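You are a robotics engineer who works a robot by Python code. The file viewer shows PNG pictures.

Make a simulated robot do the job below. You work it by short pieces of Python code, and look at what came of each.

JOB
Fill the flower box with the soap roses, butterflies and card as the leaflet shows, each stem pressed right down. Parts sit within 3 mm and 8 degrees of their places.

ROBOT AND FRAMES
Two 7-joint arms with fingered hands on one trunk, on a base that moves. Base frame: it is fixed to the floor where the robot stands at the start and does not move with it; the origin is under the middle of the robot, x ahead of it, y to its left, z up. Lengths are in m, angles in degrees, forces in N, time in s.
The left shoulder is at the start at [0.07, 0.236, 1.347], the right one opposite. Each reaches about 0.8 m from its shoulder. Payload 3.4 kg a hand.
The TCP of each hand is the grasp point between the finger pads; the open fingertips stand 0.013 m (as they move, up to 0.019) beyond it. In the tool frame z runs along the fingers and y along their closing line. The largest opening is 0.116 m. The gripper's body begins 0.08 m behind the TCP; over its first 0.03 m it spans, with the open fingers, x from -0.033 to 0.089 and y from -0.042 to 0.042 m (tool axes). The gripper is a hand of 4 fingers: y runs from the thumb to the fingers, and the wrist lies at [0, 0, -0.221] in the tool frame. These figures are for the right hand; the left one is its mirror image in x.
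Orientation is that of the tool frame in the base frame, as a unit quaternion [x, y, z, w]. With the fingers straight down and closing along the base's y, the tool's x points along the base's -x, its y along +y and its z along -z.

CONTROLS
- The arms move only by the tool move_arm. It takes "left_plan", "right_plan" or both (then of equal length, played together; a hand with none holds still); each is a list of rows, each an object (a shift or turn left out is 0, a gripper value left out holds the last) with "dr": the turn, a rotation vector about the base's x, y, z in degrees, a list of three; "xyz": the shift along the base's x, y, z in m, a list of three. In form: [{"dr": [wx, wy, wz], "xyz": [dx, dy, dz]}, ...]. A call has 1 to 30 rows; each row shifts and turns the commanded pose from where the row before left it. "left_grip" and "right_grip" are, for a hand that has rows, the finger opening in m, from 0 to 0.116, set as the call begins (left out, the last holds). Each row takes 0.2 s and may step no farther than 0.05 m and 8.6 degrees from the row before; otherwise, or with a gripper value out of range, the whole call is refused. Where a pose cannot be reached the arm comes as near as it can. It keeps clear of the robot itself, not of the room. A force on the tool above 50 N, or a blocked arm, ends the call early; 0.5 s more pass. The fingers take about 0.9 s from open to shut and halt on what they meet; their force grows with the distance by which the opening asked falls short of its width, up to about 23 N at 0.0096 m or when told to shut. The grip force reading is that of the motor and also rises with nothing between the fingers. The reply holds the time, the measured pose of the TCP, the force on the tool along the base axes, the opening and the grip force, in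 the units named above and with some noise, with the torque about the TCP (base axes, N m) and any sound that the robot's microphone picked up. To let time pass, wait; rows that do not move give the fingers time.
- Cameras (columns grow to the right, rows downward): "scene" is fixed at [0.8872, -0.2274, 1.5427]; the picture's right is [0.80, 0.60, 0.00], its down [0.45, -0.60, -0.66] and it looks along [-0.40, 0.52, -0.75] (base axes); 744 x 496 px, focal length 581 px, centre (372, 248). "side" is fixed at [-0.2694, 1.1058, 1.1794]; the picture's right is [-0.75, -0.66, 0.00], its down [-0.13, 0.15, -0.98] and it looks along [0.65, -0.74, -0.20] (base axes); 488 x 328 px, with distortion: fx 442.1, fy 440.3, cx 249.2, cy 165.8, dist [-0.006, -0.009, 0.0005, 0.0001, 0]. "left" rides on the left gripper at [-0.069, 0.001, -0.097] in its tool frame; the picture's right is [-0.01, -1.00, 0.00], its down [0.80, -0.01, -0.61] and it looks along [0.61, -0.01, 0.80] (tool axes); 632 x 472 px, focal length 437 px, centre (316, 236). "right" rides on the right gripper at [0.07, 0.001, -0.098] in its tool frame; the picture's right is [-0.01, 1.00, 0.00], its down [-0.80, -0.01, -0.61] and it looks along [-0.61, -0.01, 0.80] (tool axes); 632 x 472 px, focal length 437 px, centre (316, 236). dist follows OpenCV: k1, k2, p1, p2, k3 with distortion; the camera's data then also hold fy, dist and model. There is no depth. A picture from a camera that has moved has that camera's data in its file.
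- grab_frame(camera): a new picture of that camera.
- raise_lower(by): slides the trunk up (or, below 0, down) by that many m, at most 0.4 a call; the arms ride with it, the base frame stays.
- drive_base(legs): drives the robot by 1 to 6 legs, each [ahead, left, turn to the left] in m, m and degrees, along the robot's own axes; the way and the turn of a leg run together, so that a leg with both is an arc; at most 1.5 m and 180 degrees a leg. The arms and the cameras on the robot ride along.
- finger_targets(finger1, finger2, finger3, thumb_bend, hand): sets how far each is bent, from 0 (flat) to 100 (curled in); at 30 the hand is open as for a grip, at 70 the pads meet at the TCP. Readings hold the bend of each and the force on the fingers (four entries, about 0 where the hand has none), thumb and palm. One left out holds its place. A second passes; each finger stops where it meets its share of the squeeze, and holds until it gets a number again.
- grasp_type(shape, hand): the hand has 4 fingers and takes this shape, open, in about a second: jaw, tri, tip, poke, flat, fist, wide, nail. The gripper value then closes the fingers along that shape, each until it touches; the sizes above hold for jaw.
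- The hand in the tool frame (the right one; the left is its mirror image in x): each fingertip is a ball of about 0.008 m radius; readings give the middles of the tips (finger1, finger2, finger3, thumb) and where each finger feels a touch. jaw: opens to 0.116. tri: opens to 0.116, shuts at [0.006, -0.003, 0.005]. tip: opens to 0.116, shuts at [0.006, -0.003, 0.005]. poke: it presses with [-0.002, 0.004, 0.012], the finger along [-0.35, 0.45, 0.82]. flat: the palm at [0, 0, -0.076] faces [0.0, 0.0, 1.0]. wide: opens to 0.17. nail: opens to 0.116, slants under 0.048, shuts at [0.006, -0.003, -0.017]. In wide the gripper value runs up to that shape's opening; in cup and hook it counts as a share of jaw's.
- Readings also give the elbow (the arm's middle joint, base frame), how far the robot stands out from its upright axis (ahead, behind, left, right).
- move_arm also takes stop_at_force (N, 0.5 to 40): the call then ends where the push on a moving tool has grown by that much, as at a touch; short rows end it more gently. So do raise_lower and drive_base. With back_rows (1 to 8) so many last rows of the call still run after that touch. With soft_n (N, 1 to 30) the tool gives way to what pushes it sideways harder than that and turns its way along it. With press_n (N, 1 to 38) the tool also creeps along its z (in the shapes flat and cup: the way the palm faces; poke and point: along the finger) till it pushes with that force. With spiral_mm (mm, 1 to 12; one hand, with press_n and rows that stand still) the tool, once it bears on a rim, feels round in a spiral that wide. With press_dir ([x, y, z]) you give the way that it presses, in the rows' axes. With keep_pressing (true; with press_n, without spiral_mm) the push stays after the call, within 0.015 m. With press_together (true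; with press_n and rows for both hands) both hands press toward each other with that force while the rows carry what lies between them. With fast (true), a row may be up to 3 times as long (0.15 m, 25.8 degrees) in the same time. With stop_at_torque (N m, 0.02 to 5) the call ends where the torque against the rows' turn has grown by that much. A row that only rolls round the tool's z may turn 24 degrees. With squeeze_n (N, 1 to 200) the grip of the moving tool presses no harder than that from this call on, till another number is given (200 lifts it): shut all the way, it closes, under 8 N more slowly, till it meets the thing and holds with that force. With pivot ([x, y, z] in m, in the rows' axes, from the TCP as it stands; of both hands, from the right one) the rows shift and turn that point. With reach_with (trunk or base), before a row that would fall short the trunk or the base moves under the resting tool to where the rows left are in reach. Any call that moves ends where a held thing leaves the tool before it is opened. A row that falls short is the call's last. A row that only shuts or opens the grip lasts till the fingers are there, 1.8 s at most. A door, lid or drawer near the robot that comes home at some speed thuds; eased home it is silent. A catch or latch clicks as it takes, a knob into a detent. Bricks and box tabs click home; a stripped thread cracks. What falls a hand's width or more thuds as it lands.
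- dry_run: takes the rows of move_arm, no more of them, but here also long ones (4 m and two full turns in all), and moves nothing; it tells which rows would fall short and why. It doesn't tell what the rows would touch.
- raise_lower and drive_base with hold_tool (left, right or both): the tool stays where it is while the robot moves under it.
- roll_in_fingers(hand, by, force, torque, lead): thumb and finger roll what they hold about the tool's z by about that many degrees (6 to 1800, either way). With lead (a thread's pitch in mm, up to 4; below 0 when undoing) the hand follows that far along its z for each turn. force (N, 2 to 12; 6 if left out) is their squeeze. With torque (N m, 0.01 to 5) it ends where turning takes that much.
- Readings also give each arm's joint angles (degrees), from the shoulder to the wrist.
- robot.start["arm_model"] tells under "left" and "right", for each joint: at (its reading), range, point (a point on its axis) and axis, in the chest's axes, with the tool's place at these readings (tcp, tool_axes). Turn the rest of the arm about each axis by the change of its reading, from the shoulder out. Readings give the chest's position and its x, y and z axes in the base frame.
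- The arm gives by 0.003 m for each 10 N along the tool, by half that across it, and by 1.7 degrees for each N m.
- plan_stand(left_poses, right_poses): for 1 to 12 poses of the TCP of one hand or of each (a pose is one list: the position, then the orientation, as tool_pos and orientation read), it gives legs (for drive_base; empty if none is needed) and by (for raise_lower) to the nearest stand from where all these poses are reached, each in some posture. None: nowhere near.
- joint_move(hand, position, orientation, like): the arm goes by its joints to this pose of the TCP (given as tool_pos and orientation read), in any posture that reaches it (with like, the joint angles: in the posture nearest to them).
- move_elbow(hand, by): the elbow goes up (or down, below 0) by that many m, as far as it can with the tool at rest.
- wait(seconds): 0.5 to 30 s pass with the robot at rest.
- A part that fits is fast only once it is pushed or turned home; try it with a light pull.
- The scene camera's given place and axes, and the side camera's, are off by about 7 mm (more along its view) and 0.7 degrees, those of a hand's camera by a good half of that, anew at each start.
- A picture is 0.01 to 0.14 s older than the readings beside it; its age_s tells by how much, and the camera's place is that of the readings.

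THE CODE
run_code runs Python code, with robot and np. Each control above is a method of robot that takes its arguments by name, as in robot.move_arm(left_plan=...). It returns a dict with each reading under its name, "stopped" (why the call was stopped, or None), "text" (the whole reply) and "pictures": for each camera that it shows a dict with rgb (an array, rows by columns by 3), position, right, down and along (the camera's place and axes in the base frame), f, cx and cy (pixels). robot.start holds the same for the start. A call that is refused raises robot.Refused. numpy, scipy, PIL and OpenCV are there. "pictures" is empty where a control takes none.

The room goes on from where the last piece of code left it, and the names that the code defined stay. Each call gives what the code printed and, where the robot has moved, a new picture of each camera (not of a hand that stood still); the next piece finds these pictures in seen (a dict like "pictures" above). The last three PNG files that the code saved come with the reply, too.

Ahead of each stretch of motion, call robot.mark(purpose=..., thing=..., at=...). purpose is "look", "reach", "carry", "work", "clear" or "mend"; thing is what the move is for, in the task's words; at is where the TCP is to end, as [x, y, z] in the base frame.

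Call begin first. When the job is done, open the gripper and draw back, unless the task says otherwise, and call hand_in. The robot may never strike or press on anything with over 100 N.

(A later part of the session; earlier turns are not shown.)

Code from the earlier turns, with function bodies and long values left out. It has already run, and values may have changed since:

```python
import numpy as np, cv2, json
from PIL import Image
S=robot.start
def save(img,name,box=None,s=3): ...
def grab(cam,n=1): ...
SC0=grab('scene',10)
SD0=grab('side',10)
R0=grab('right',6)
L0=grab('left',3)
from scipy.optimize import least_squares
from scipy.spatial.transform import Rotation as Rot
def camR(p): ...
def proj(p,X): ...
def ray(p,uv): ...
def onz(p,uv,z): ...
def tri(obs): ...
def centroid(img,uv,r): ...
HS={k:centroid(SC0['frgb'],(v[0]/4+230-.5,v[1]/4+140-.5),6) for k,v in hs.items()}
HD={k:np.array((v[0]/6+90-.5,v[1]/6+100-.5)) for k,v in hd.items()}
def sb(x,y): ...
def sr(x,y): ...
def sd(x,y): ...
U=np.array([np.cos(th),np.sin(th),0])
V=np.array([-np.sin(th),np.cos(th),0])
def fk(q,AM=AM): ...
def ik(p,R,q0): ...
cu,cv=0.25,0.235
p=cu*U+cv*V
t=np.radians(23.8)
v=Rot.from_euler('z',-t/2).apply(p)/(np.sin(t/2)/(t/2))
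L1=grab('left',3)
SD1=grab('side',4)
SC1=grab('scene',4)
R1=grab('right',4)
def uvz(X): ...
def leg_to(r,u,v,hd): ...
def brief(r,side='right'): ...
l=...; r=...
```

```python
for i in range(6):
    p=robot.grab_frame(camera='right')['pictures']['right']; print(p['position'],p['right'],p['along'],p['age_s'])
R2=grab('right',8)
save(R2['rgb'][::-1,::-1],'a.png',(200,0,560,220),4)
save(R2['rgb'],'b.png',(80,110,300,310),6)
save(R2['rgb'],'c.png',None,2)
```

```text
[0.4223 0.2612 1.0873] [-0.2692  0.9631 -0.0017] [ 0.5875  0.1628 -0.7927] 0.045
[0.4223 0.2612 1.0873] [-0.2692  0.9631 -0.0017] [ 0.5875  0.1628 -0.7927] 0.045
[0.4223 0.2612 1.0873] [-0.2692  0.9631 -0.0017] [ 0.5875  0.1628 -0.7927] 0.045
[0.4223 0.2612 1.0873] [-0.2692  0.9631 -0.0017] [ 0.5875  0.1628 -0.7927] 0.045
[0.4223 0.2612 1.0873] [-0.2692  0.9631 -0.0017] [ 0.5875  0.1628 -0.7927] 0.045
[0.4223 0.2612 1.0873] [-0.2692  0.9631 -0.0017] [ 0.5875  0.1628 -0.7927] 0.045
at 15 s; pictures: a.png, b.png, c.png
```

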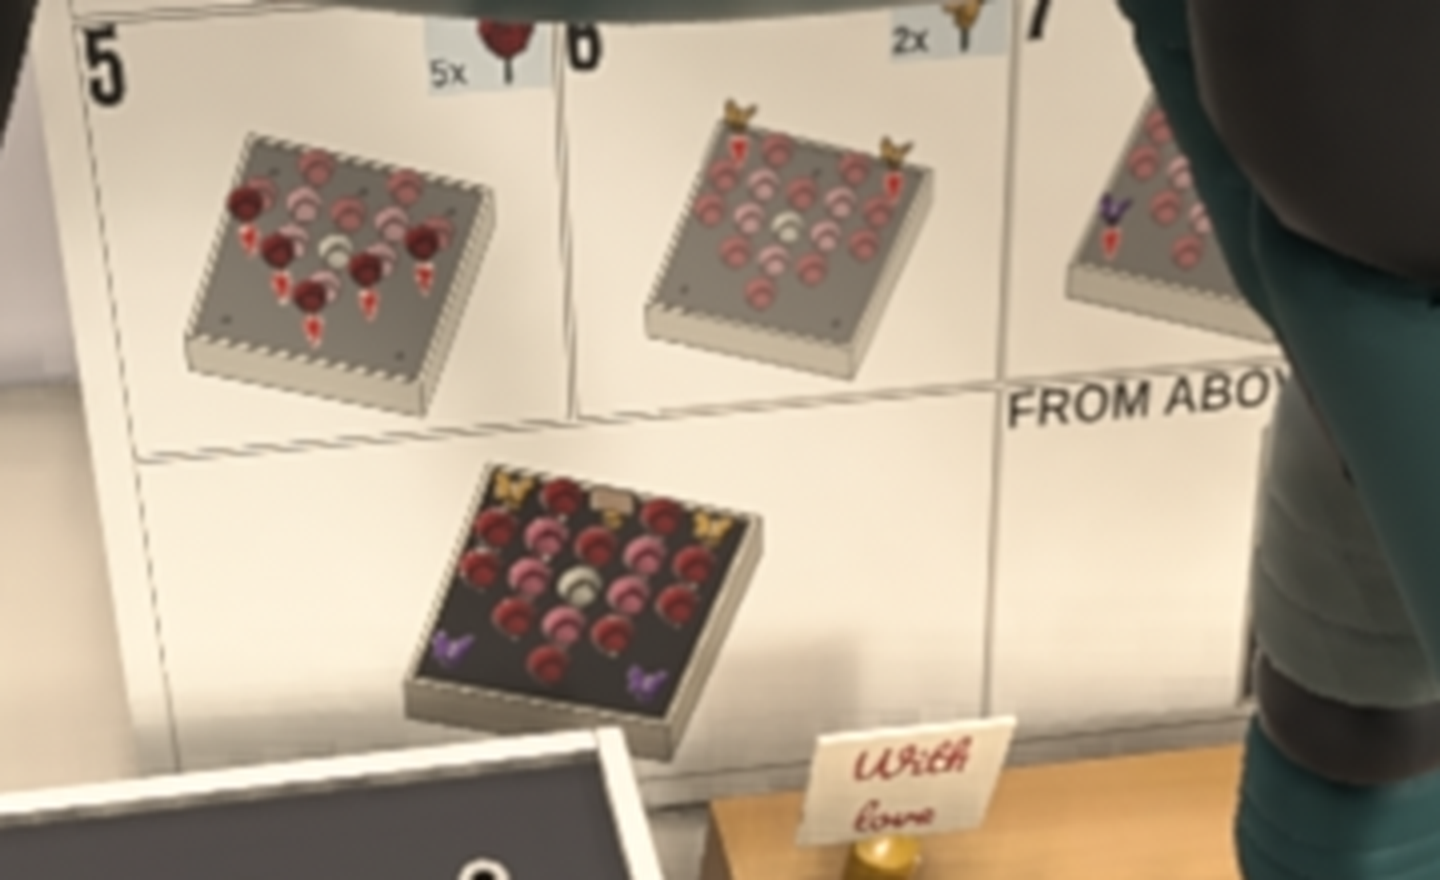

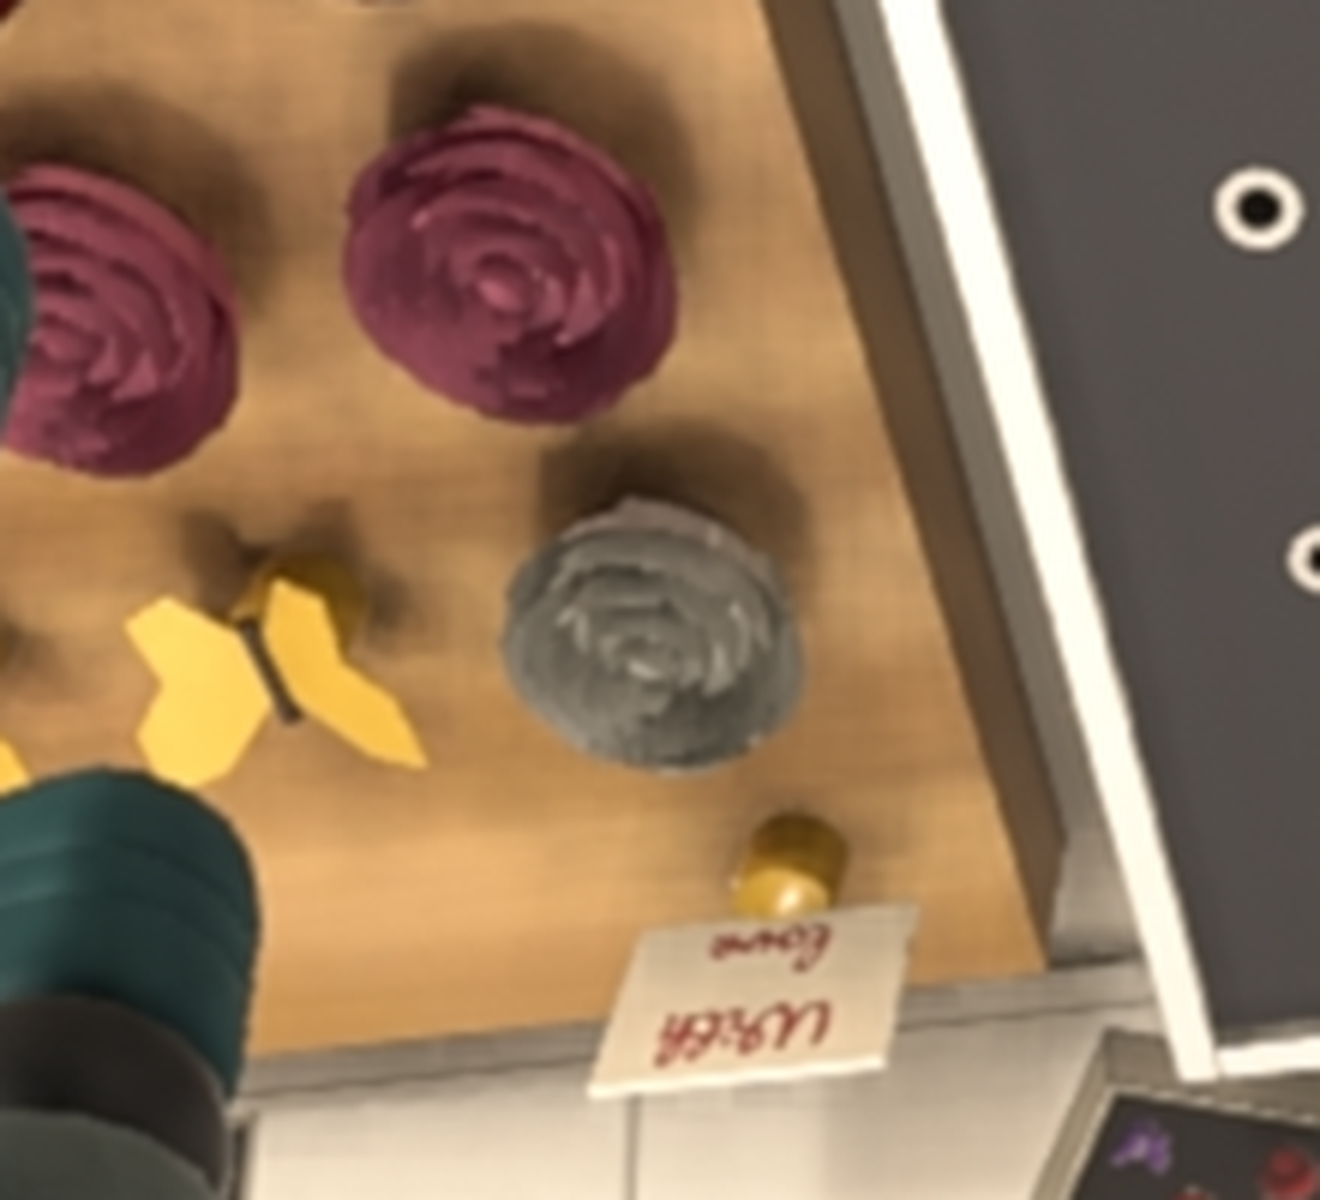

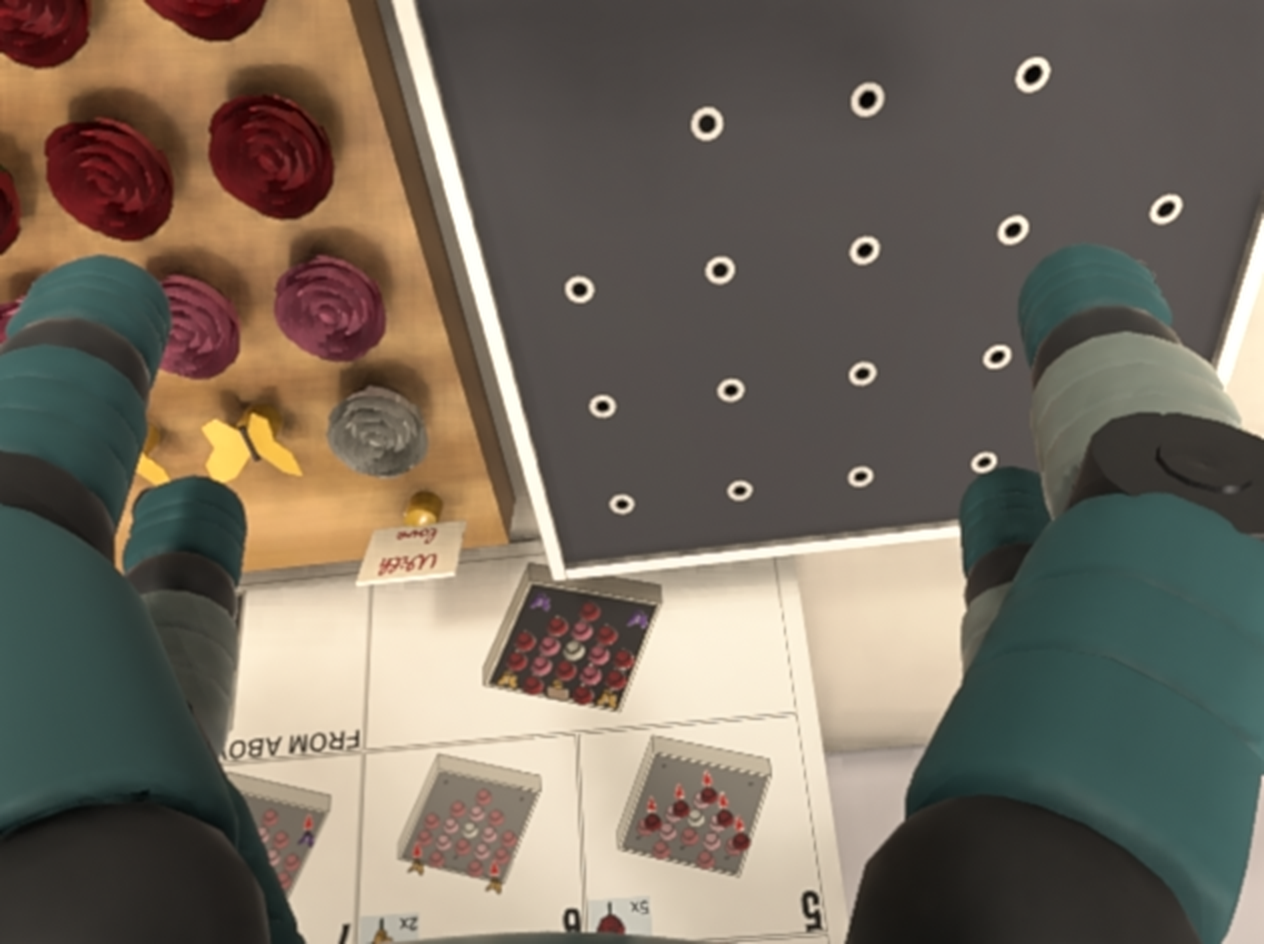

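```python
def toolT(r):
    return np.array(r['right_tool_pos'],float),Rot.from_quat(r['right_orientation']).as_matrix()
for rr,pp in [(S,R0),(r,R2)]:
    P,R=toolT(rr); print(R.T@(pp['position']-P)); print((camR(pp)@R).round(4))
P,R=toolT(r)
tips=np.array(r['right_fingertips'])
print(proj(R2,P+tips@R.T))
def ringfit(img,uv,rad):
    # centre of the bright ring by an ellipse fit to its outer edge
    g=img.mean(2).astype(np.float32); c=np.array(uv,float)
    for it in range(3):
        pts=[]
        rs=np.arange(0,rad*1.6,0.1)
        for a in np.linspace(0,2*np.pi,48,endpoint=False):
            x=(c[0]+rs*np.cos(a)).astype(np.float32);y=(c[1]+rs*np.sin(a)).astype(np.float32)
            s=cv2.remap(g,x[None],y[None],cv2.INTER_LINEAR)[0]
            i=s.argmax(); bg=np.median(s[-8:]); 
            if s[i]-bg<40: continue
            h=(s[i]+bg)/2; j=i+np.argmax(s[i:]<h)
            if j==i: continue
            rr=rs[j-1]+0.1*(s[j-1]-h)/(s[j-1]-s[j]); pts.append(c+rr*np.array([np.cos(a),np.sin(a)]))
        if len(pts)<30: return None
        pts=np.array(pts,np.float32); e=cv2.fitEllipse(pts); c=np.array(e[0])
    M=Rot.from_euler('z',e[2],degrees=True).as_matrix()[:2,:2]; q=(pts-c)@M/(np.array(e[1])/2)
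    res=np.std(np.linalg.norm(q,axis=1))*np.mean(e[1])/2
    return c,e[1],res,len(pts)
hr={(3,3):(353,62),(3,2):(434,50),(3,1):(516,37),(2,4):(290,145),(2,3):(360,135),(2,2):(432,125),(2,1):(506,115),(2,0):(583,104),(1,4):(301,203),(1,3):(365,195),(1,2):(431,187),(1,1):(498,178),(0,4):(311,252),(0,3):(370,245),(0,2):(430,238)}
H2={}
for k,v in hr.items():
    f=ringfit(R2['frgb'],v,8); H2[k]=f[0]; X=onz(R2,f[0],0.8125); d=(X-R2['position'])@R2['along']
    print(k,f[0].round(2),np.round(f[1],1),round(f[2],2),f[3],uvz(X),round(max(f[1])*d/R2['f'],4), uvz(tri([(SC0,HS[k]),(SD0,HD[k])])[0]))
im=R2['rgb'].copy(); im=cv2.resize(im,None,fx=2,fy=2,interpolation=cv2.INTER_CUBIC)
for t in tips:
    X=P+R@t; uv=proj(R2,X)[0]; d=(X-R2['position'])@R2['along']
    cv2.circle(im,tuple(np.round(uv*2+.5).astype(int)),int(0.008*R2['f']/d*2),(255,255,0),1)
Image.fromarray(im).save('a.png')
```

```text
[ 0.06839286 -0.0015     -0.09636341]
[[-0.0083  1.      0.0011]
 [-0.7949 -0.0059 -0.6068]
 [-0.6068 -0.0058  0.7949]]
[ 0.06829682 -0.00156252 -0.09784842]
[[-8.400e-03  1.000e+00 -8.000e-04]
 [-7.950e-01 -7.200e-03 -6.068e-01]
 [-6.067e-01 -4.500e-03  7.950e-01]]
[[581.01290487 141.98439689]
 [537.94761306 256.97464984]
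 [109.27280655 260.86371179]
 [ 66.28223794 146.34974744]]
(3, 3) [353.09  61.44] [15.6 16.7] 0.06 48 [0.5719 0.0783 0.8125] 0.0101 [0.5721 0.0805 0.8129]
(3, 2) [433.3   49.34] [15.3 17.8] 0.05 48 [0.5718 0.1264 0.8125] 0.0106 [0.5727 0.129  0.8129]
(3, 1) [515.95  36.87] [14.9 19.4] 0.06 48 [0.5718 0.1743 0.8125] 0.0114 [0.5726 0.1775 0.8126]
(2, 4) [289.31 144.3 ] [13.1 14.3] 0.05 48 [0.6201 0.0301 0.8125] 0.0098 [0.6216 0.0307 0.8139]
(2, 3) [359.65 134.65] [13.3 14.6] 0.05 48 [0.62   0.0783 0.8125] 0.0099 [0.6214 0.0805 0.8128]
(2, 2) [431.92 124.74] [13.  15.5] 0.07 48 [0.6198 0.1263 0.8125] 0.0103 [0.6216 0.1291 0.8125]
(2, 1) [506.18 114.58] [12.8 16.6] 0.05 48 [0.6197 0.1742 0.8125] 0.0109 [0.6217 0.1774 0.8126]
(2, 0) [582.58 104.14] [12.5 17.7] 0.05 48 [0.6195 0.222  0.8125] 0.0114 [0.6218 0.227  0.8119]
(1, 4) [300.87 202.72] [11.1 13. ] 0.04 48 [0.6682 0.0301 0.8125] 0.0098 [0.6706 0.0313 0.813 ]
(1, 3) [365.02 194.67] [11.2 13.3] 0.05 48 [0.668  0.0782 0.8125] 0.0099 [0.6704 0.0805 0.8128]
(1, 2) [430.85 186.39] [11.3 13.8] 0.05 48 [0.6678 0.1263 0.8125] 0.0101 [0.671  0.1284 0.8128]
(1, 1) [498.21 178.01] [11.1 14.5] 0.06 48 [0.6676 0.1741 0.8125] 0.0105 [0.6711 0.1776 0.8122]
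(0, 4) [310.53 251.64] [ 9.6 12.1] 0.05 48 [0.7163 0.0301 0.8125] 0.0099 [0.72   0.0317 0.812 ]
(0, 3) [369.49 244.87] [ 9.8 12.3] 0.06 48 [0.7161 0.0782 0.8125] 0.0099 [0.7199 0.0805 0.8124]
(0, 2) [429.83 237.87] [ 9.8 12.6] 0.05 48 [0.7158 0.1262 0.8125] 0.01 [0.7198 0.1287 0.8122]
at 15 s; pictures: a.png
```

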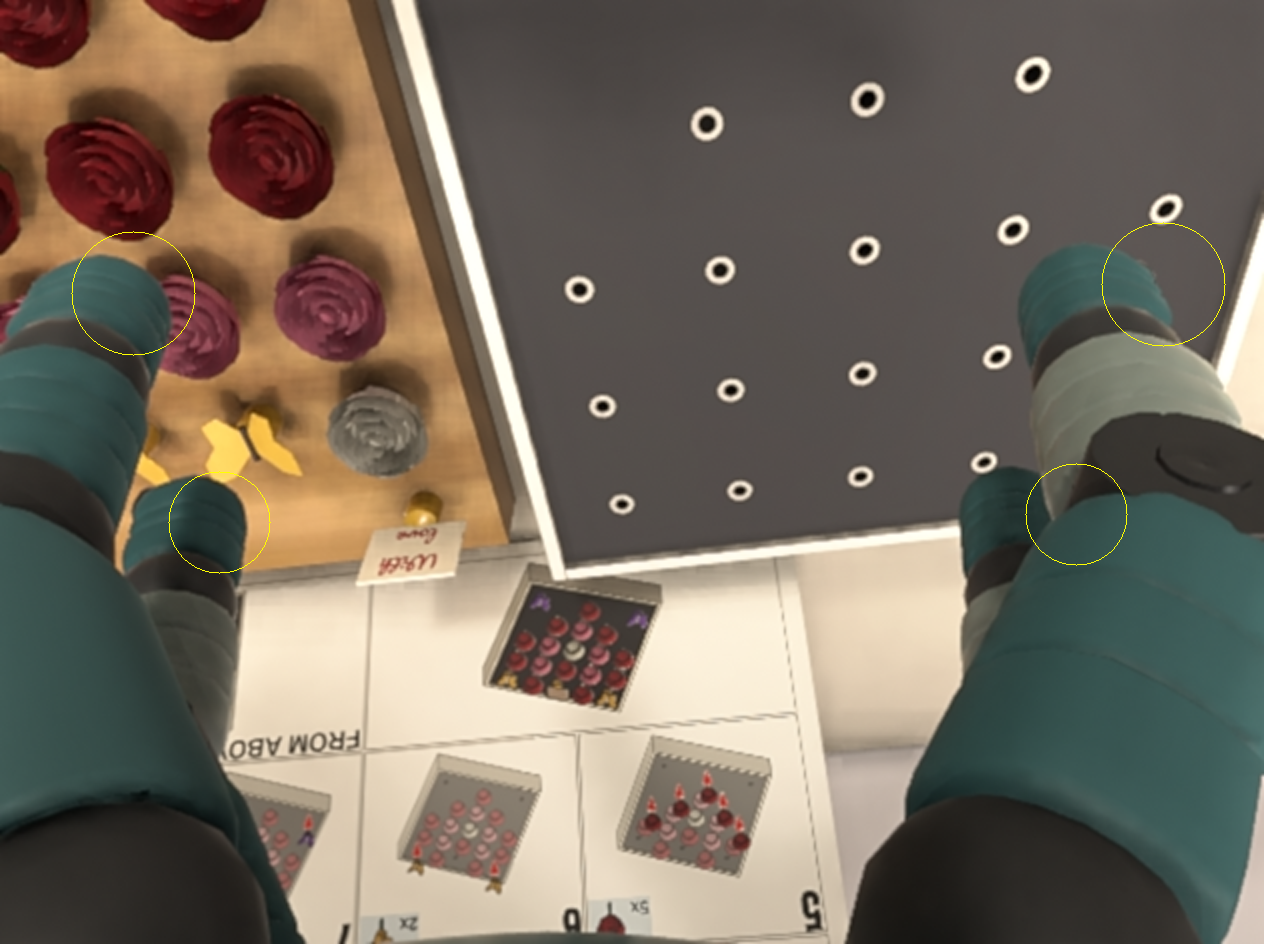

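```python
Z=np.array([0,0,1.]); B=np.array([U,V,Z]).T   # table frame -> base
def W(uvz_): return B@np.array(uvz_,float)
def Tt(X): return B.T@np.array(X,float)
def Rdown(yaw=0): return Rot.from_euler('z',23.9+yaw,degrees=True)*Rot.from_quat([0,1,0,0])
CMD={'p':np.array(r['right_tool_pos'],float),'R':Rot.from_quat(r['right_orientation'])}
LOG=[]
def pathpts(wps,rad):
    # polyline with rounded corners, finely sampled
    out=[wps[0]]
    for i in range(1,len(wps)-1):
        a,b,c=wps[i-1],wps[i],wps[i+1]; la,lc=np.linalg.norm(b-a),np.linalg.norm(c-b)
        rr=rad[i-1] if hasattr(rad,'__len__') else rad
        p0=b+(a-b)/la*min(rr,la*0.5 if i>1 else la); p2=b+(c-b)/lc*min(rr,lc*0.5 if i<len(wps)-2 else lc)
        for t in np.linspace(0,1,20): out.append((1-t)**2*p0+2*t*(1-t)*b+t*t*p2)
    out.append(wps[-1]); return np.array(out)
def plan(wps,R=None,step=0.035,rad=0.02,n=None,turn=(0,1)):
    pts=pathpts([CMD['p']]+[W(w) for w in wps],rad)
    s=np.r_[0,np.cumsum(np.linalg.norm(np.diff(pts,axis=0),axis=1))]; L=s[-1]
    rv=np.zeros(3) if R is None else (R*CMD['R'].inv()).as_rotvec(degrees=True)
    if n is None: n=int(max(2,np.ceil(L*1.35/step),np.ceil(np.linalg.norm(rv)*1.35/7.5/(turn[1]-turn[0]))))
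    w=np.sin(np.pi*(np.arange(n)+0.5)/n)**0.7; f=np.r_[0,np.cumsum(w)/w.sum()]
    Q=np.array([np.interp(f*L,s,pts[:,k]) for k in range(3)]).T
    g=np.clip((f-turn[0])/(turn[1]-turn[0]),0,1)
    return [{'xyz':[float(x) for x in Q[i+1]-Q[i]],'dr':[float(x) for x in rv*(g[i+1]-g[i])]} for i in range(n)]
def run(rows,show=True,**kw):
    global r
    r=robot.move_arm(right_plan=rows,**kw); LOG.append(r)
    if r['stopped'] or 'press_n' in kw or 'soft_n' in kw:
        CMD['p']=np.array(r['right_tool_pos'],float)
        if r['stopped']: CMD['R']=Rot.from_quat(r['right_orientation'])
    else:
        for q in rows:
            CMD['p']=CMD['p']+np.array(q.get('xyz',[0,0,0])); CMD['R']=Rot.from_rotvec(q.get('dr',[0,0,0]),degrees=True)*CMD['R']
    if show: brief(r); print('   cmd',uvz(CMD['p']),'elbow',uvz(np.array(r['right_elbow'])).round(2),'q',r['right_joint angles'])
    return r
def mark(purpose,thing,at): robot.mark(purpose=purpose,thing=thing,at=[round(float(x),4) for x in W(at)])
VIEWS=[(R2,r)]
mark('reach','silver soap rose',[0.665,-0.053,0.82])
run(plan([[0.612,0.004,0.935]],Rdown()),right_grip=0.065)
R3=grab('right',6); VIEWS.append((R3,r))
print(r['chest axes'],r['chest position'],r['right_fingertips'])
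P,R=toolT(r); print(R.T@(R3['position']-P)); print((camR(R3)@R).round(4))
save(R3['rgb'],'a.png',None,2)
```

```text
t 17.5 uvz [6.130e-01 2.000e-04 9.324e-01] rot [ 0.47 -0.02 -0.36] F(uvz) [-0.5  0.2 -0.3] T [-0.02, 0.0, -0.01] gap 0.0647 grip 0.0 ff [0.0, 0.0, 0.0, 0.0, 0.1, 0.1] stop None
   >> right joints allow a turn about the tool's z of: [230.0, -130.0]
   cmd [0.612 0.004 0.935] elbow [ 0.38 -0.19  1.16] q [9.7, 46.4, -32.3, 112.1, 45.4, -91.6, -51.9]
[[0.9154, 0.4023, 0.0131], [-0.4021, 0.9155, -0.015], [-0.018, 0.0084, 0.9998]] [0.1084, 0.3261, 1.3486] [[0.0191, 0.0401, 0.0053], [-0.0189, 0.0398, 0.0051], [-0.0194, -0.0405, 0.0053], [0.0201, -0.0411, 0.0042]]
[ 6.92049634e-02  5.68109960e-05 -9.85513562e-02]
[[-1.030e-02  9.999e-01 -1.000e-04]
 [-7.951e-01 -8.400e-03 -6.065e-01]
 [-6.064e-01 -6.100e-03  7.951e-01]]
at 17 s; pictures: scene, right, side, a.png
```

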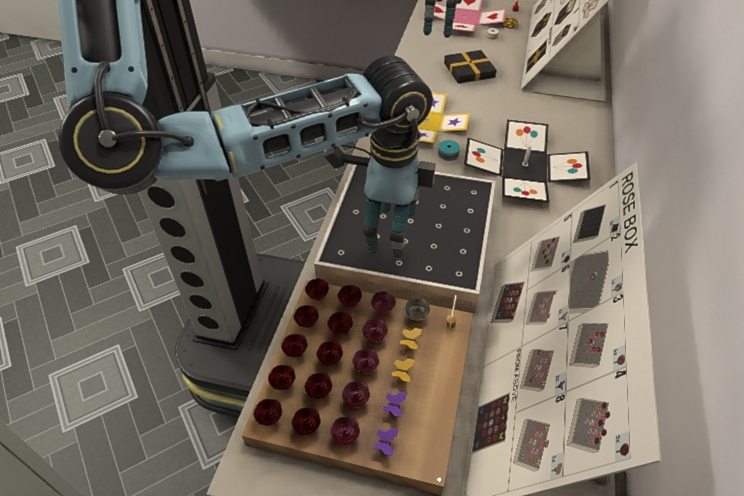

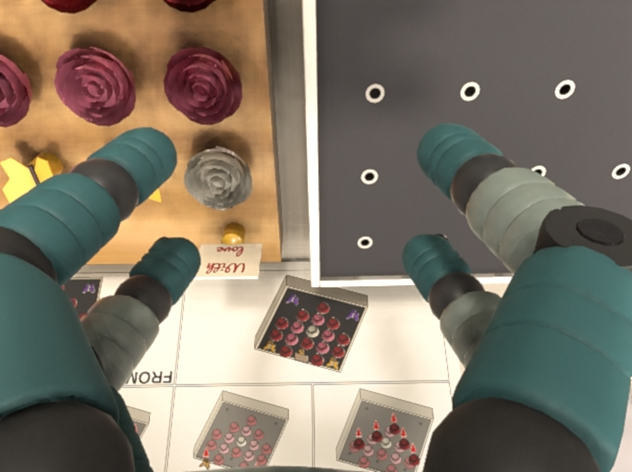

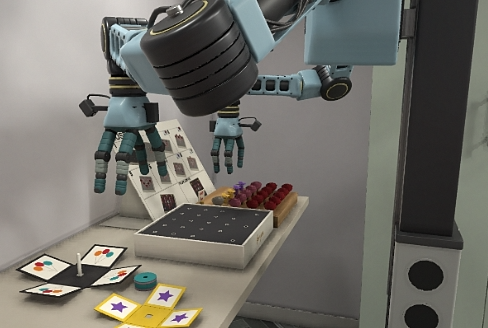

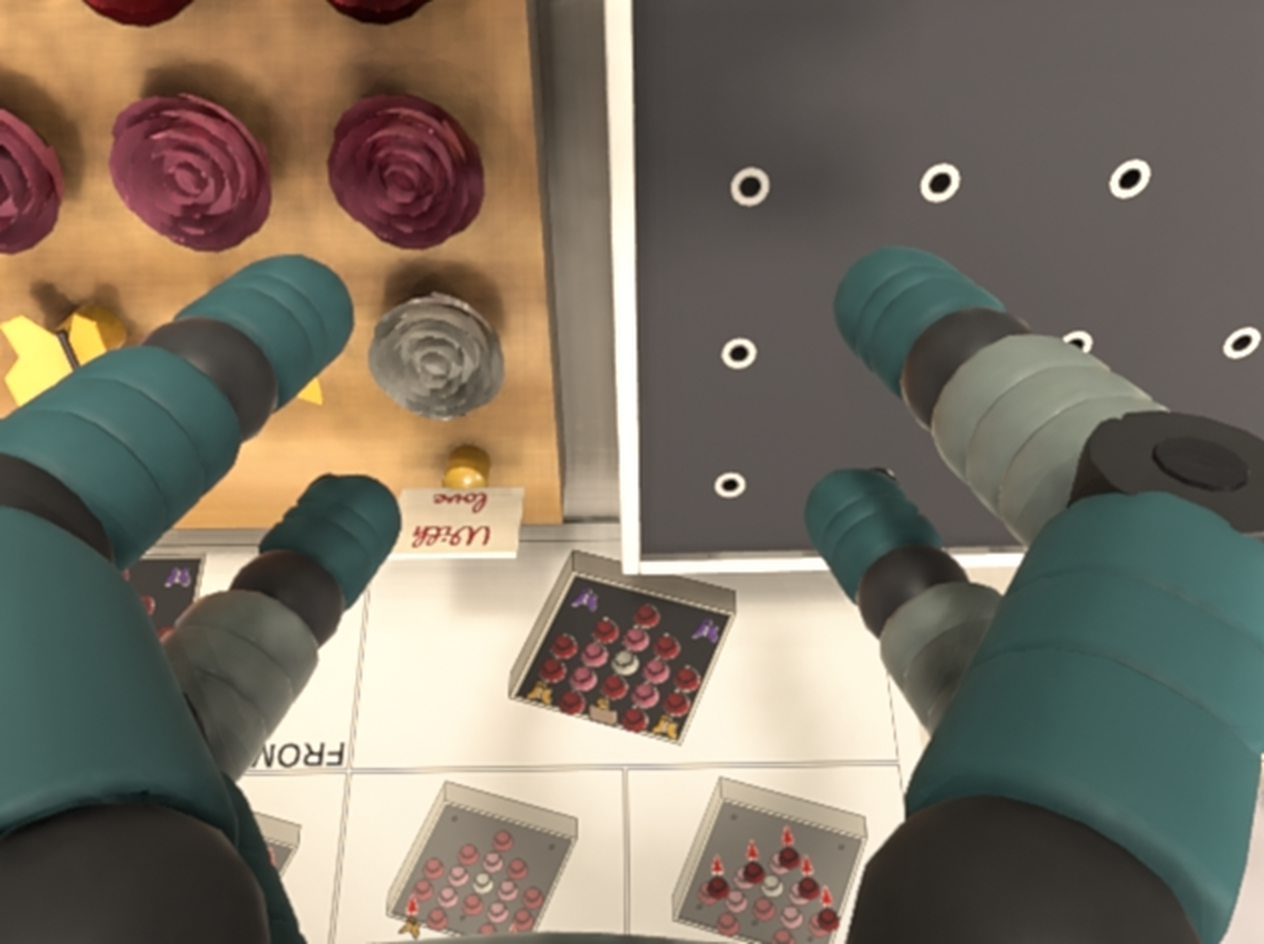

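```python
hr={(2,4):(375,93),(2,3):(470,91),(2,2):(564,89),(1,4):(369,176),(1,2):(620,171),(0,4):(365,242)}
H3={}
for k,v in hr.items():
    f=ringfit(R3['frgb'],v,9.5); 
    if f is None: continue
    H3[k]=f[0]; print(k,f[0].round(2),round(f[2],2),uvz(onz(R3,f[0],0.8125)),uvz(tri([(R2,H2[k]),(R3,f[0])])[0]),np.round(tri([(R2,H2[k]),(R3,f[0])])[1],4))
# free PnP of each view against a regular grid
def gridpt(k,g): # g: cu,cv,z,yaw,pitch
    a=np.radians(g[3]); du=(2-k[0])*g[4]; dv=(2-k[1])*g[4]
    return W([g[0]+du*np.cos(a)-dv*np.sin(a),g[1]+du*np.sin(a)+dv*np.cos(a),g[2]])
def corr(p,c):
    q=dict(p); Rc=camR(p); u_,_,vt=np.linalg.svd(Rc); Rc=u_@vt
    q['position']=p['position']+Rc.T@np.array(c[:3]); Rn=Rot.from_rotvec(c[3:6],degrees=True).as_matrix()@Rc
    q['right'],q['down'],q['along']=Rn; return q
HOBS=[(R2,H2),(R3,H3)]
def res(x):
    c=np.r_[0,0,0,x[:3]]; out=[]
    for p,H in HOBS:
        q=corr(p,c); out+=list((proj(q,np.array([gridpt(k,x[3:]) for k in H]))-np.array(list(H.values()))).ravel())
    return np.array(out)
s=least_squares(res,[0,0,0,0.62,0.127,0.8125,0,0.049],x_scale=[1,1,1,.001,.001,.001,1,.001]); print(s.x.round(5),np.std(s.fun)); print(s.fun.round(2))
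save(R3['rgb'],'a.png',(60,100,260,320),5)
save(R3['rgb'],'b.png',(380,100,580,320),5)
```

```text
(2, 4) [374.59  92.88] 0.07 [0.6208 0.0298 0.8125] [0.6212 0.03   0.8107] [0.0003 0.0003]
(2, 3) [469.63  90.95] 0.06 [0.6208 0.0776 0.8125] [0.6215 0.0785 0.8098] [0.0002 0.0002]
(2, 2) [564.54  88.99] 0.06 [0.6207 0.1253 0.8125] [0.6217 0.1272 0.809 ] [0.0002 0.0002]
(1, 4) [369.07 176.26] 0.05 [0.6688 0.0298 0.8125] [0.6694 0.0299 0.811 ] [0.0002 0.0002]
(1, 2) [620.86 170.92] 0.12 [0.6683 0.1729 0.8125] [0.6213 0.1104 0.8897] [0.0025 0.0025]
(0, 4) [364.58 242.09] 0.05 [0.7167 0.0297 0.8125] [0.7177 0.0299 0.811 ] [0.0002 0.0002]
[0.37168 4.44986 8.17078 0.59847 0.0879  0.83934 7.28748 0.04281] 10.82248872981579
[ -9.4    1.64  -9.72   0.1   -4.98  -2.36  -1.13  -0.48  -4.25   0.47
  -3.86   0.97   0.68   0.92  10.03   0.26   2.21  -1.85   0.11   0.27
   0.9    2.18   5.29   3.69   5.18  -2.36   3.84   0.53   5.02   3.39
   2.74  -2.78  10.54  -3.81  26.37  -5.06   7.65   0.11 -57.72   5.84
  11.66   2.2 ]
at 17 s; pictures: a.png, b.png
```

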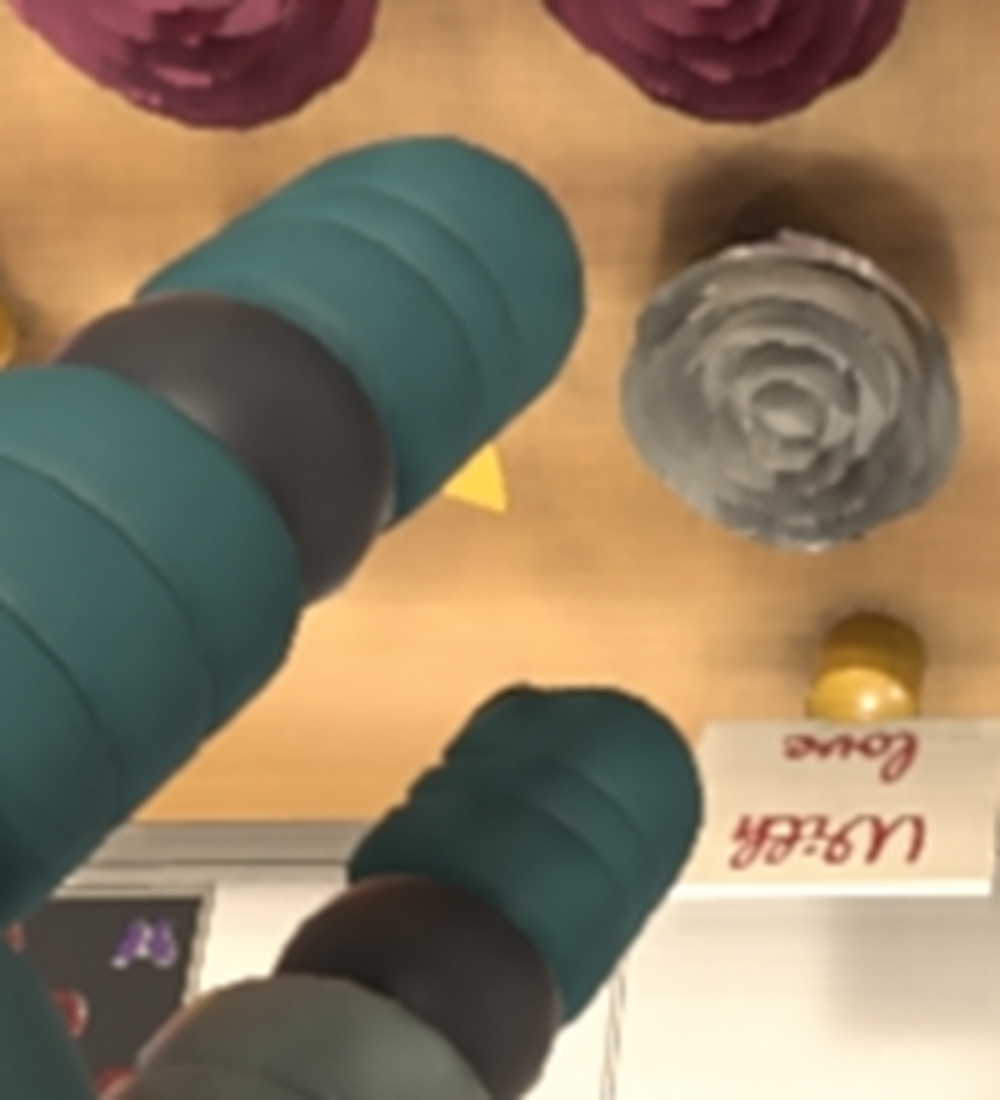

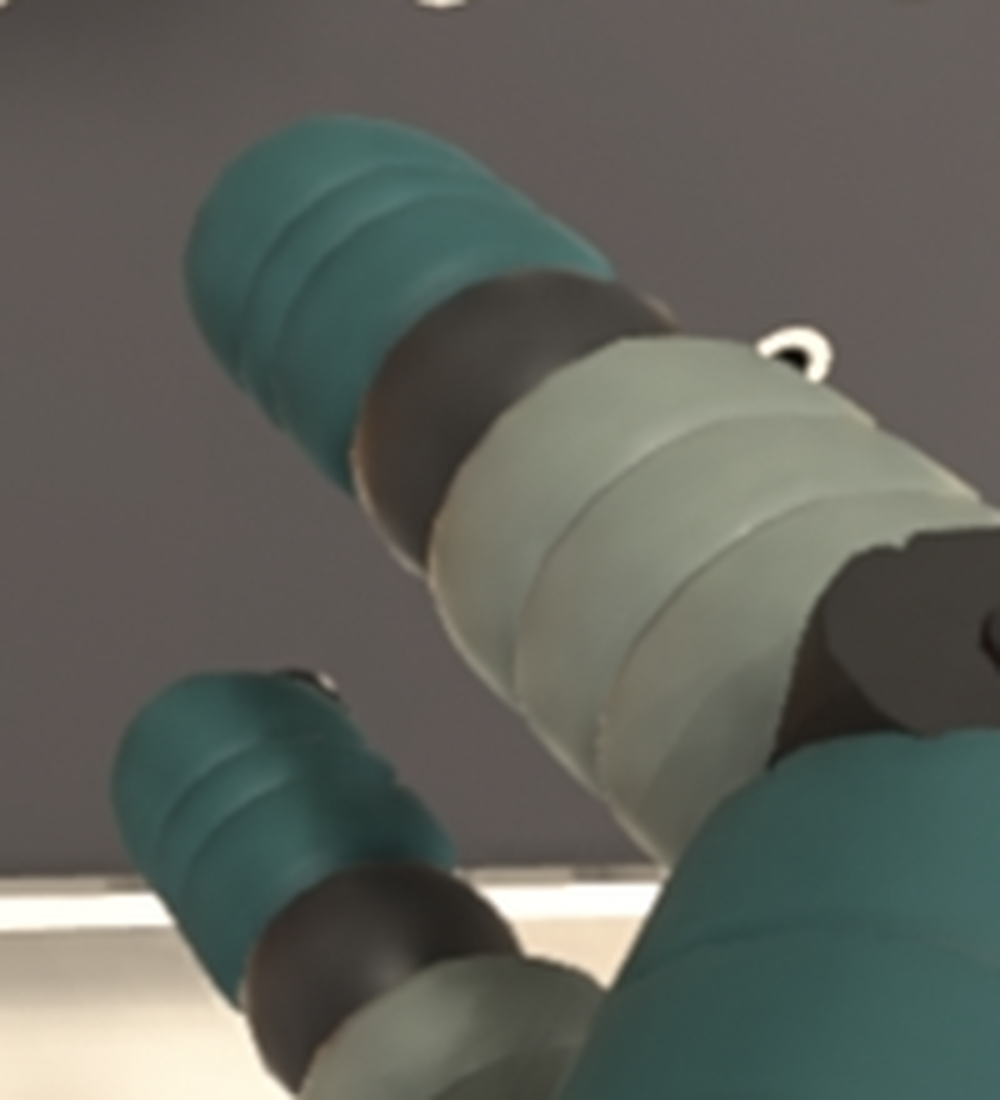

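```python
H3[(1,1)]=H3.pop((1,2))
def tealness(img):
    f=img.astype(np.float32); return (f[...,1]-f[...,0])/(f.sum(2)/3+25)
def tiparc(p,c0,rad,angs):
    f=p['frgb'].astype(np.float32); pts=[]
    for a in np.radians(angs):
        rs=np.arange(rad*0.4,rad*1.7,0.1); x=(c0[0]+rs*np.cos(a)).astype(np.float32); y=(c0[1]-rs*np.sin(a)).astype(np.float32)
        s=cv2.remap(f,x[None],y[None],cv2.INTER_LINEAR)[0]; t=(s[:,1]-s[:,0])/(s.mean(1)+25)
        if t[0]<0.15 or not (t<0.08).any(): continue
        j=np.argmax(t<0.08)
        if j<35 or j>len(rs)-36: continue
        a_,b_=s[j-33:j-25].mean(0),s[j+25:j+33].mean(0); w=(s[j-25:j+25]-a_)@(b_-a_)/((b_-a_)@(b_-a_))
        k=np.argmax(w>0.5); pts.append([x[j-25+k],y[j-25+k]])
    return np.array(pts)
ARC=[]
for p,rr,cs in [(R3,VIEWS[1][1],[(447,153),(427,258),(175,262),(146,157)]),(R2,VIEWS[0][1],[(543,152),(506,258),(96,263),(52,158)])]:
    for i,c0 in enumerate(cs):
        angs=np.arange(100,195,5) if i<2 else np.arange(-15,85,5)
        a=tiparc(p,c0,30 if i in(0,3) else 25,angs); ARC.append((p,np.array(rr['right_fingertips'][i]),a)); print(i,len(a))
MP=np.array([0.0687,-0.0008,-0.0977]); MR=np.array([[-0.009,1,0],[-0.795,-0.0071,-0.6067],[-0.6066,-0.0055,0.795]]); u_,_,vt=np.linalg.svd(MR); MR=u_@vt
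CAMT={'position':MP,'right':MR[0],'down':MR[1],'along':MR[2],'f':R2['f'],'cx':316.,'cy':236.}
def res(x,full=False):
    c=x[:6]; out=[]
    for p,H in HOBS:
        q=corr(p,c); out+=list((proj(q,np.array([gridpt(k,x[6:11]) for k in H]))-np.array(list(H.values()))).ravel()/0.2)
    n=len(out); q=corr(CAMT,c)
    for p,t,a in ARC:
        for uv in a: out.append((np.linalg.norm(np.cross(t-q['position'],ray(q,uv)))-x[11])/0.0006)
    out+=list(x[3:6]/0.5)
    return np.array(out)
for cc in (0,-0.5):
    s=least_squares(res,[0,0,0,0,0,0,0.62,0.127,0.8125,0,0.049,0.008],x_scale=[.001]*3+[1,1,1,.001,.001,.001,1,.001,.001])
print(s.x.round(5)); print((s.fun[:42]*0.2).round(2)); print((s.fun[42:]*0.6).round(1))
q=corr(CAMT,s.x[:6]); print(q)
print(np.sqrt(np.diag(np.linalg.inv(s.jac.T@s.jac))).round(5))
X0=s.x.copy()
```

```text
0 19
1 19
2 20
3 20
0 19
1 19
2 20
3 20
[ 6.0600e-03  2.8000e-04 -8.1500e-03 -7.3460e-02 -9.5360e-02 -3.7571e-01
  6.1799e-01  1.3482e-01  8.1529e-01 -2.7121e-01  4.8740e-02  7.1400e-03]
[-0.1  -0.17 -0.14 -0.13 -0.07 -0.09 -0.02 -0.22 -0.06 -0.12 -0.07 -0.04
 -0.01  0.02  0.05  0.07  0.01 -0.1  -0.01 -0.02 -0.07  0.09  0.04  0.09
  0.04 -0.03  0.05  0.    0.06  0.1   0.06  0.09 -0.    0.08  0.03  0.1
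  0.08  0.01  0.21  0.05 -0.13  0.18]
[-0.  -0.1 -0.3 -0.3 -0.4 -0.3 -0.4 -0.4 -0.3 -0.4 -0.4 -0.3 -0.2 -0.2
 -0.1  0.   0.1  0.1  0.2  0.2  0.2  0.2  0.2  0.1  0.  -0.1 -0.1 -0.1
 -0.1 -0.1 -0.1 -0.2 -0.2 -0.2 -0.1 -0.1 -0.1 -0.1 -0.3 -0.3 -0.2 -0.2
 -0.3 -0.3 -0.3 -0.2 -0.2 -0.1 -0.   0.   0.1  0.2  0.2  0.4  0.4  0.5
  0.6  0.6  1.1  1.1  0.9  0.8  0.7  0.6  0.5  0.4  0.4  0.4  0.3  0.2
  0.1  0.  -0.  -0.1 -0.2 -0.2 -0.3 -0.2 -0.2 -0.2 -0.2 -0.3 -0.4 -0.5
 -0.4 -0.4 -0.5 -0.5 -0.5 -0.4 -0.4 -0.3 -0.2 -0.1 -0.   0.1  0.3  0.3
  0.3  0.5  0.3  0.2  0.5  0.7  0.3  0.3  0.4  0.3  0.4  0.4  0.4  0.4
  0.5  0.6  0.7  0.8 -0.  -0.2 -0.2 -0.3 -0.4 -0.4 -0.4 -0.3 -0.2 -0.1
 -0.   0.1  0.1  0.2  0.3  0.3  0.4  0.6  0.7  0.8 -0.3 -0.4 -0.5 -0.6
 -0.7 -0.7 -0.4 -0.6 -0.6 -0.4 -0.3 -0.3 -0.3 -0.4 -0.2 -0.2 -0.1  0.
  0.1  0.2 -0.1 -0.1 -0.5]
{'position': array([ 0.0733675 ,  0.00530335, -0.10434349]), 'right': array([-0.01319641,  0.99989906, -0.00526545]), 'down': array([-0.79565265, -0.01368989, -0.60559841]), 'along': array([-0.60560937, -0.00380226,  0.795753  ]), 'f': 436.8, 'cx': 316.0, 'cy': 236.0}
[1.600e-04 2.200e-04 4.500e-04 5.830e-02 5.215e-02 6.238e-02 2.500e-04
 2.100e-04 4.700e-04 6.218e-02 5.000e-05 1.600e-04]
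at 17 s; pictures: none, as the robot has not moved
```

```python
CAL=X0[:6].copy(); BOX=X0[6:11].copy()
def rackpt(k,g):  # k=(row from near 0..4, col from left 0..4); g: u0,v0,yaw,pitch_u,pitch_v
    a=np.radians(g[2]); du=k[0]*g[3]; dv=-k[1]*g[4]
    return np.array([g[0]+du*np.cos(a)-dv*np.sin(a),g[1]+du*np.sin(a)+dv*np.cos(a)])
RACK=np.array([0.503,-0.047,0,0.053,0.053])
def outline(p,c0,rad,kind='red'):
    f=p['frgb'].astype(np.float32); pts=[]
    for a in np.linspace(0,2*np.pi,72,endpoint=False):
        rs=np.arange(rad*0.5,rad*1.7,0.1); x=(c0[0]+rs*np.cos(a)).astype(np.float32); y=(c0[1]+rs*np.sin(a)).astype(np.float32)
        s=cv2.remap(f,x[None],y[None],cv2.INTER_LINEAR,borderMode=cv2.BORDER_CONSTANT,borderValue=(0,255,255))[0]
        if kind=='red': t=(s[:,1]-s[:,2])/(s.mean(1)+8); out=(t>0.13)&(s[:,1]>0.55*s[:,0])
        else: t=(s[:,0]-s[:,2])/(s.mean(1)+8); out=t>0.42
        teal=s[:,1]>s[:,0]+4
        if not out.any(): continue
        j=np.argmax(out)
        if j<5 or j>len(rs)-31 or teal[:j+30].any(): continue
        if j>=30:
            a_,b_=s[j-30:j-22].mean(0),s[j+22:j+30].mean(0); w=(s[j-22:j+22]-a_)@(b_-a_)/((b_-a_)@(b_-a_)+1e-6); j=j-22+np.argmax(w>0.5)
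        pts.append([x[j],y[j]])
    return np.array(pts)
OUT=[]
def collect(p,keys,name=None):
    q=corr(p,CAL); im=cv2.resize(p['rgb'],None,fx=2,fy=2,interpolation=cv2.INTER_CUBIC); o=[]
    for k in keys:
        X=W([*rackpt(k,RACK),0.820]); uv=proj(q,X)[0]; d=(X-q['position'])@q['along']
        if d<0.05 or not(10<uv[0]<622 and 10<uv[1]<460): continue
        a=outline(p,uv,0.0175*q['f']/d,'grey' if k==(3,0) else 'red')
        if len(a)>=40:
            o.append((p,k,a))
            for t in a: cv2.circle(im,tuple(np.round(t*2+.5).astype(int)),1,(0,255,0),-1)
    if name: Image.fromarray(im).save(name)
    return o
keys=[(i,j) for i in range(3) for j in range(5)]+[(3,0)]
for p,n in [(R0,'a.png'),(R1,None),(R2,'b.png'),(R3,'c.png')]:
    o=collect(p,keys,n); OUT+=o; print([(k,len(a)) for _,k,a in o])
```

```text
[((0, 2), 58), ((0, 3), 72), ((0, 4), 72), ((1, 1), 72), ((1, 2), 72), ((1, 3), 72), ((1, 4), 72), ((2, 2), 60), ((2, 3), 72), ((2, 4), 72)]
[((0, 2), 60), ((0, 3), 72), ((0, 4), 72), ((1, 1), 72), ((1, 2), 72), ((1, 3), 72), ((1, 4), 72), ((2, 2), 72), ((2, 3), 72), ((2, 4), 72)]
[((1, 0), 72), ((1, 1), 72), ((2, 0), 72), ((2, 1), 51), ((3, 0), 72)]
[((2, 0), 72), ((2, 1), 72), ((3, 0), 72)]
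at 17 s; pictures: a.png, b.png, c.png
```

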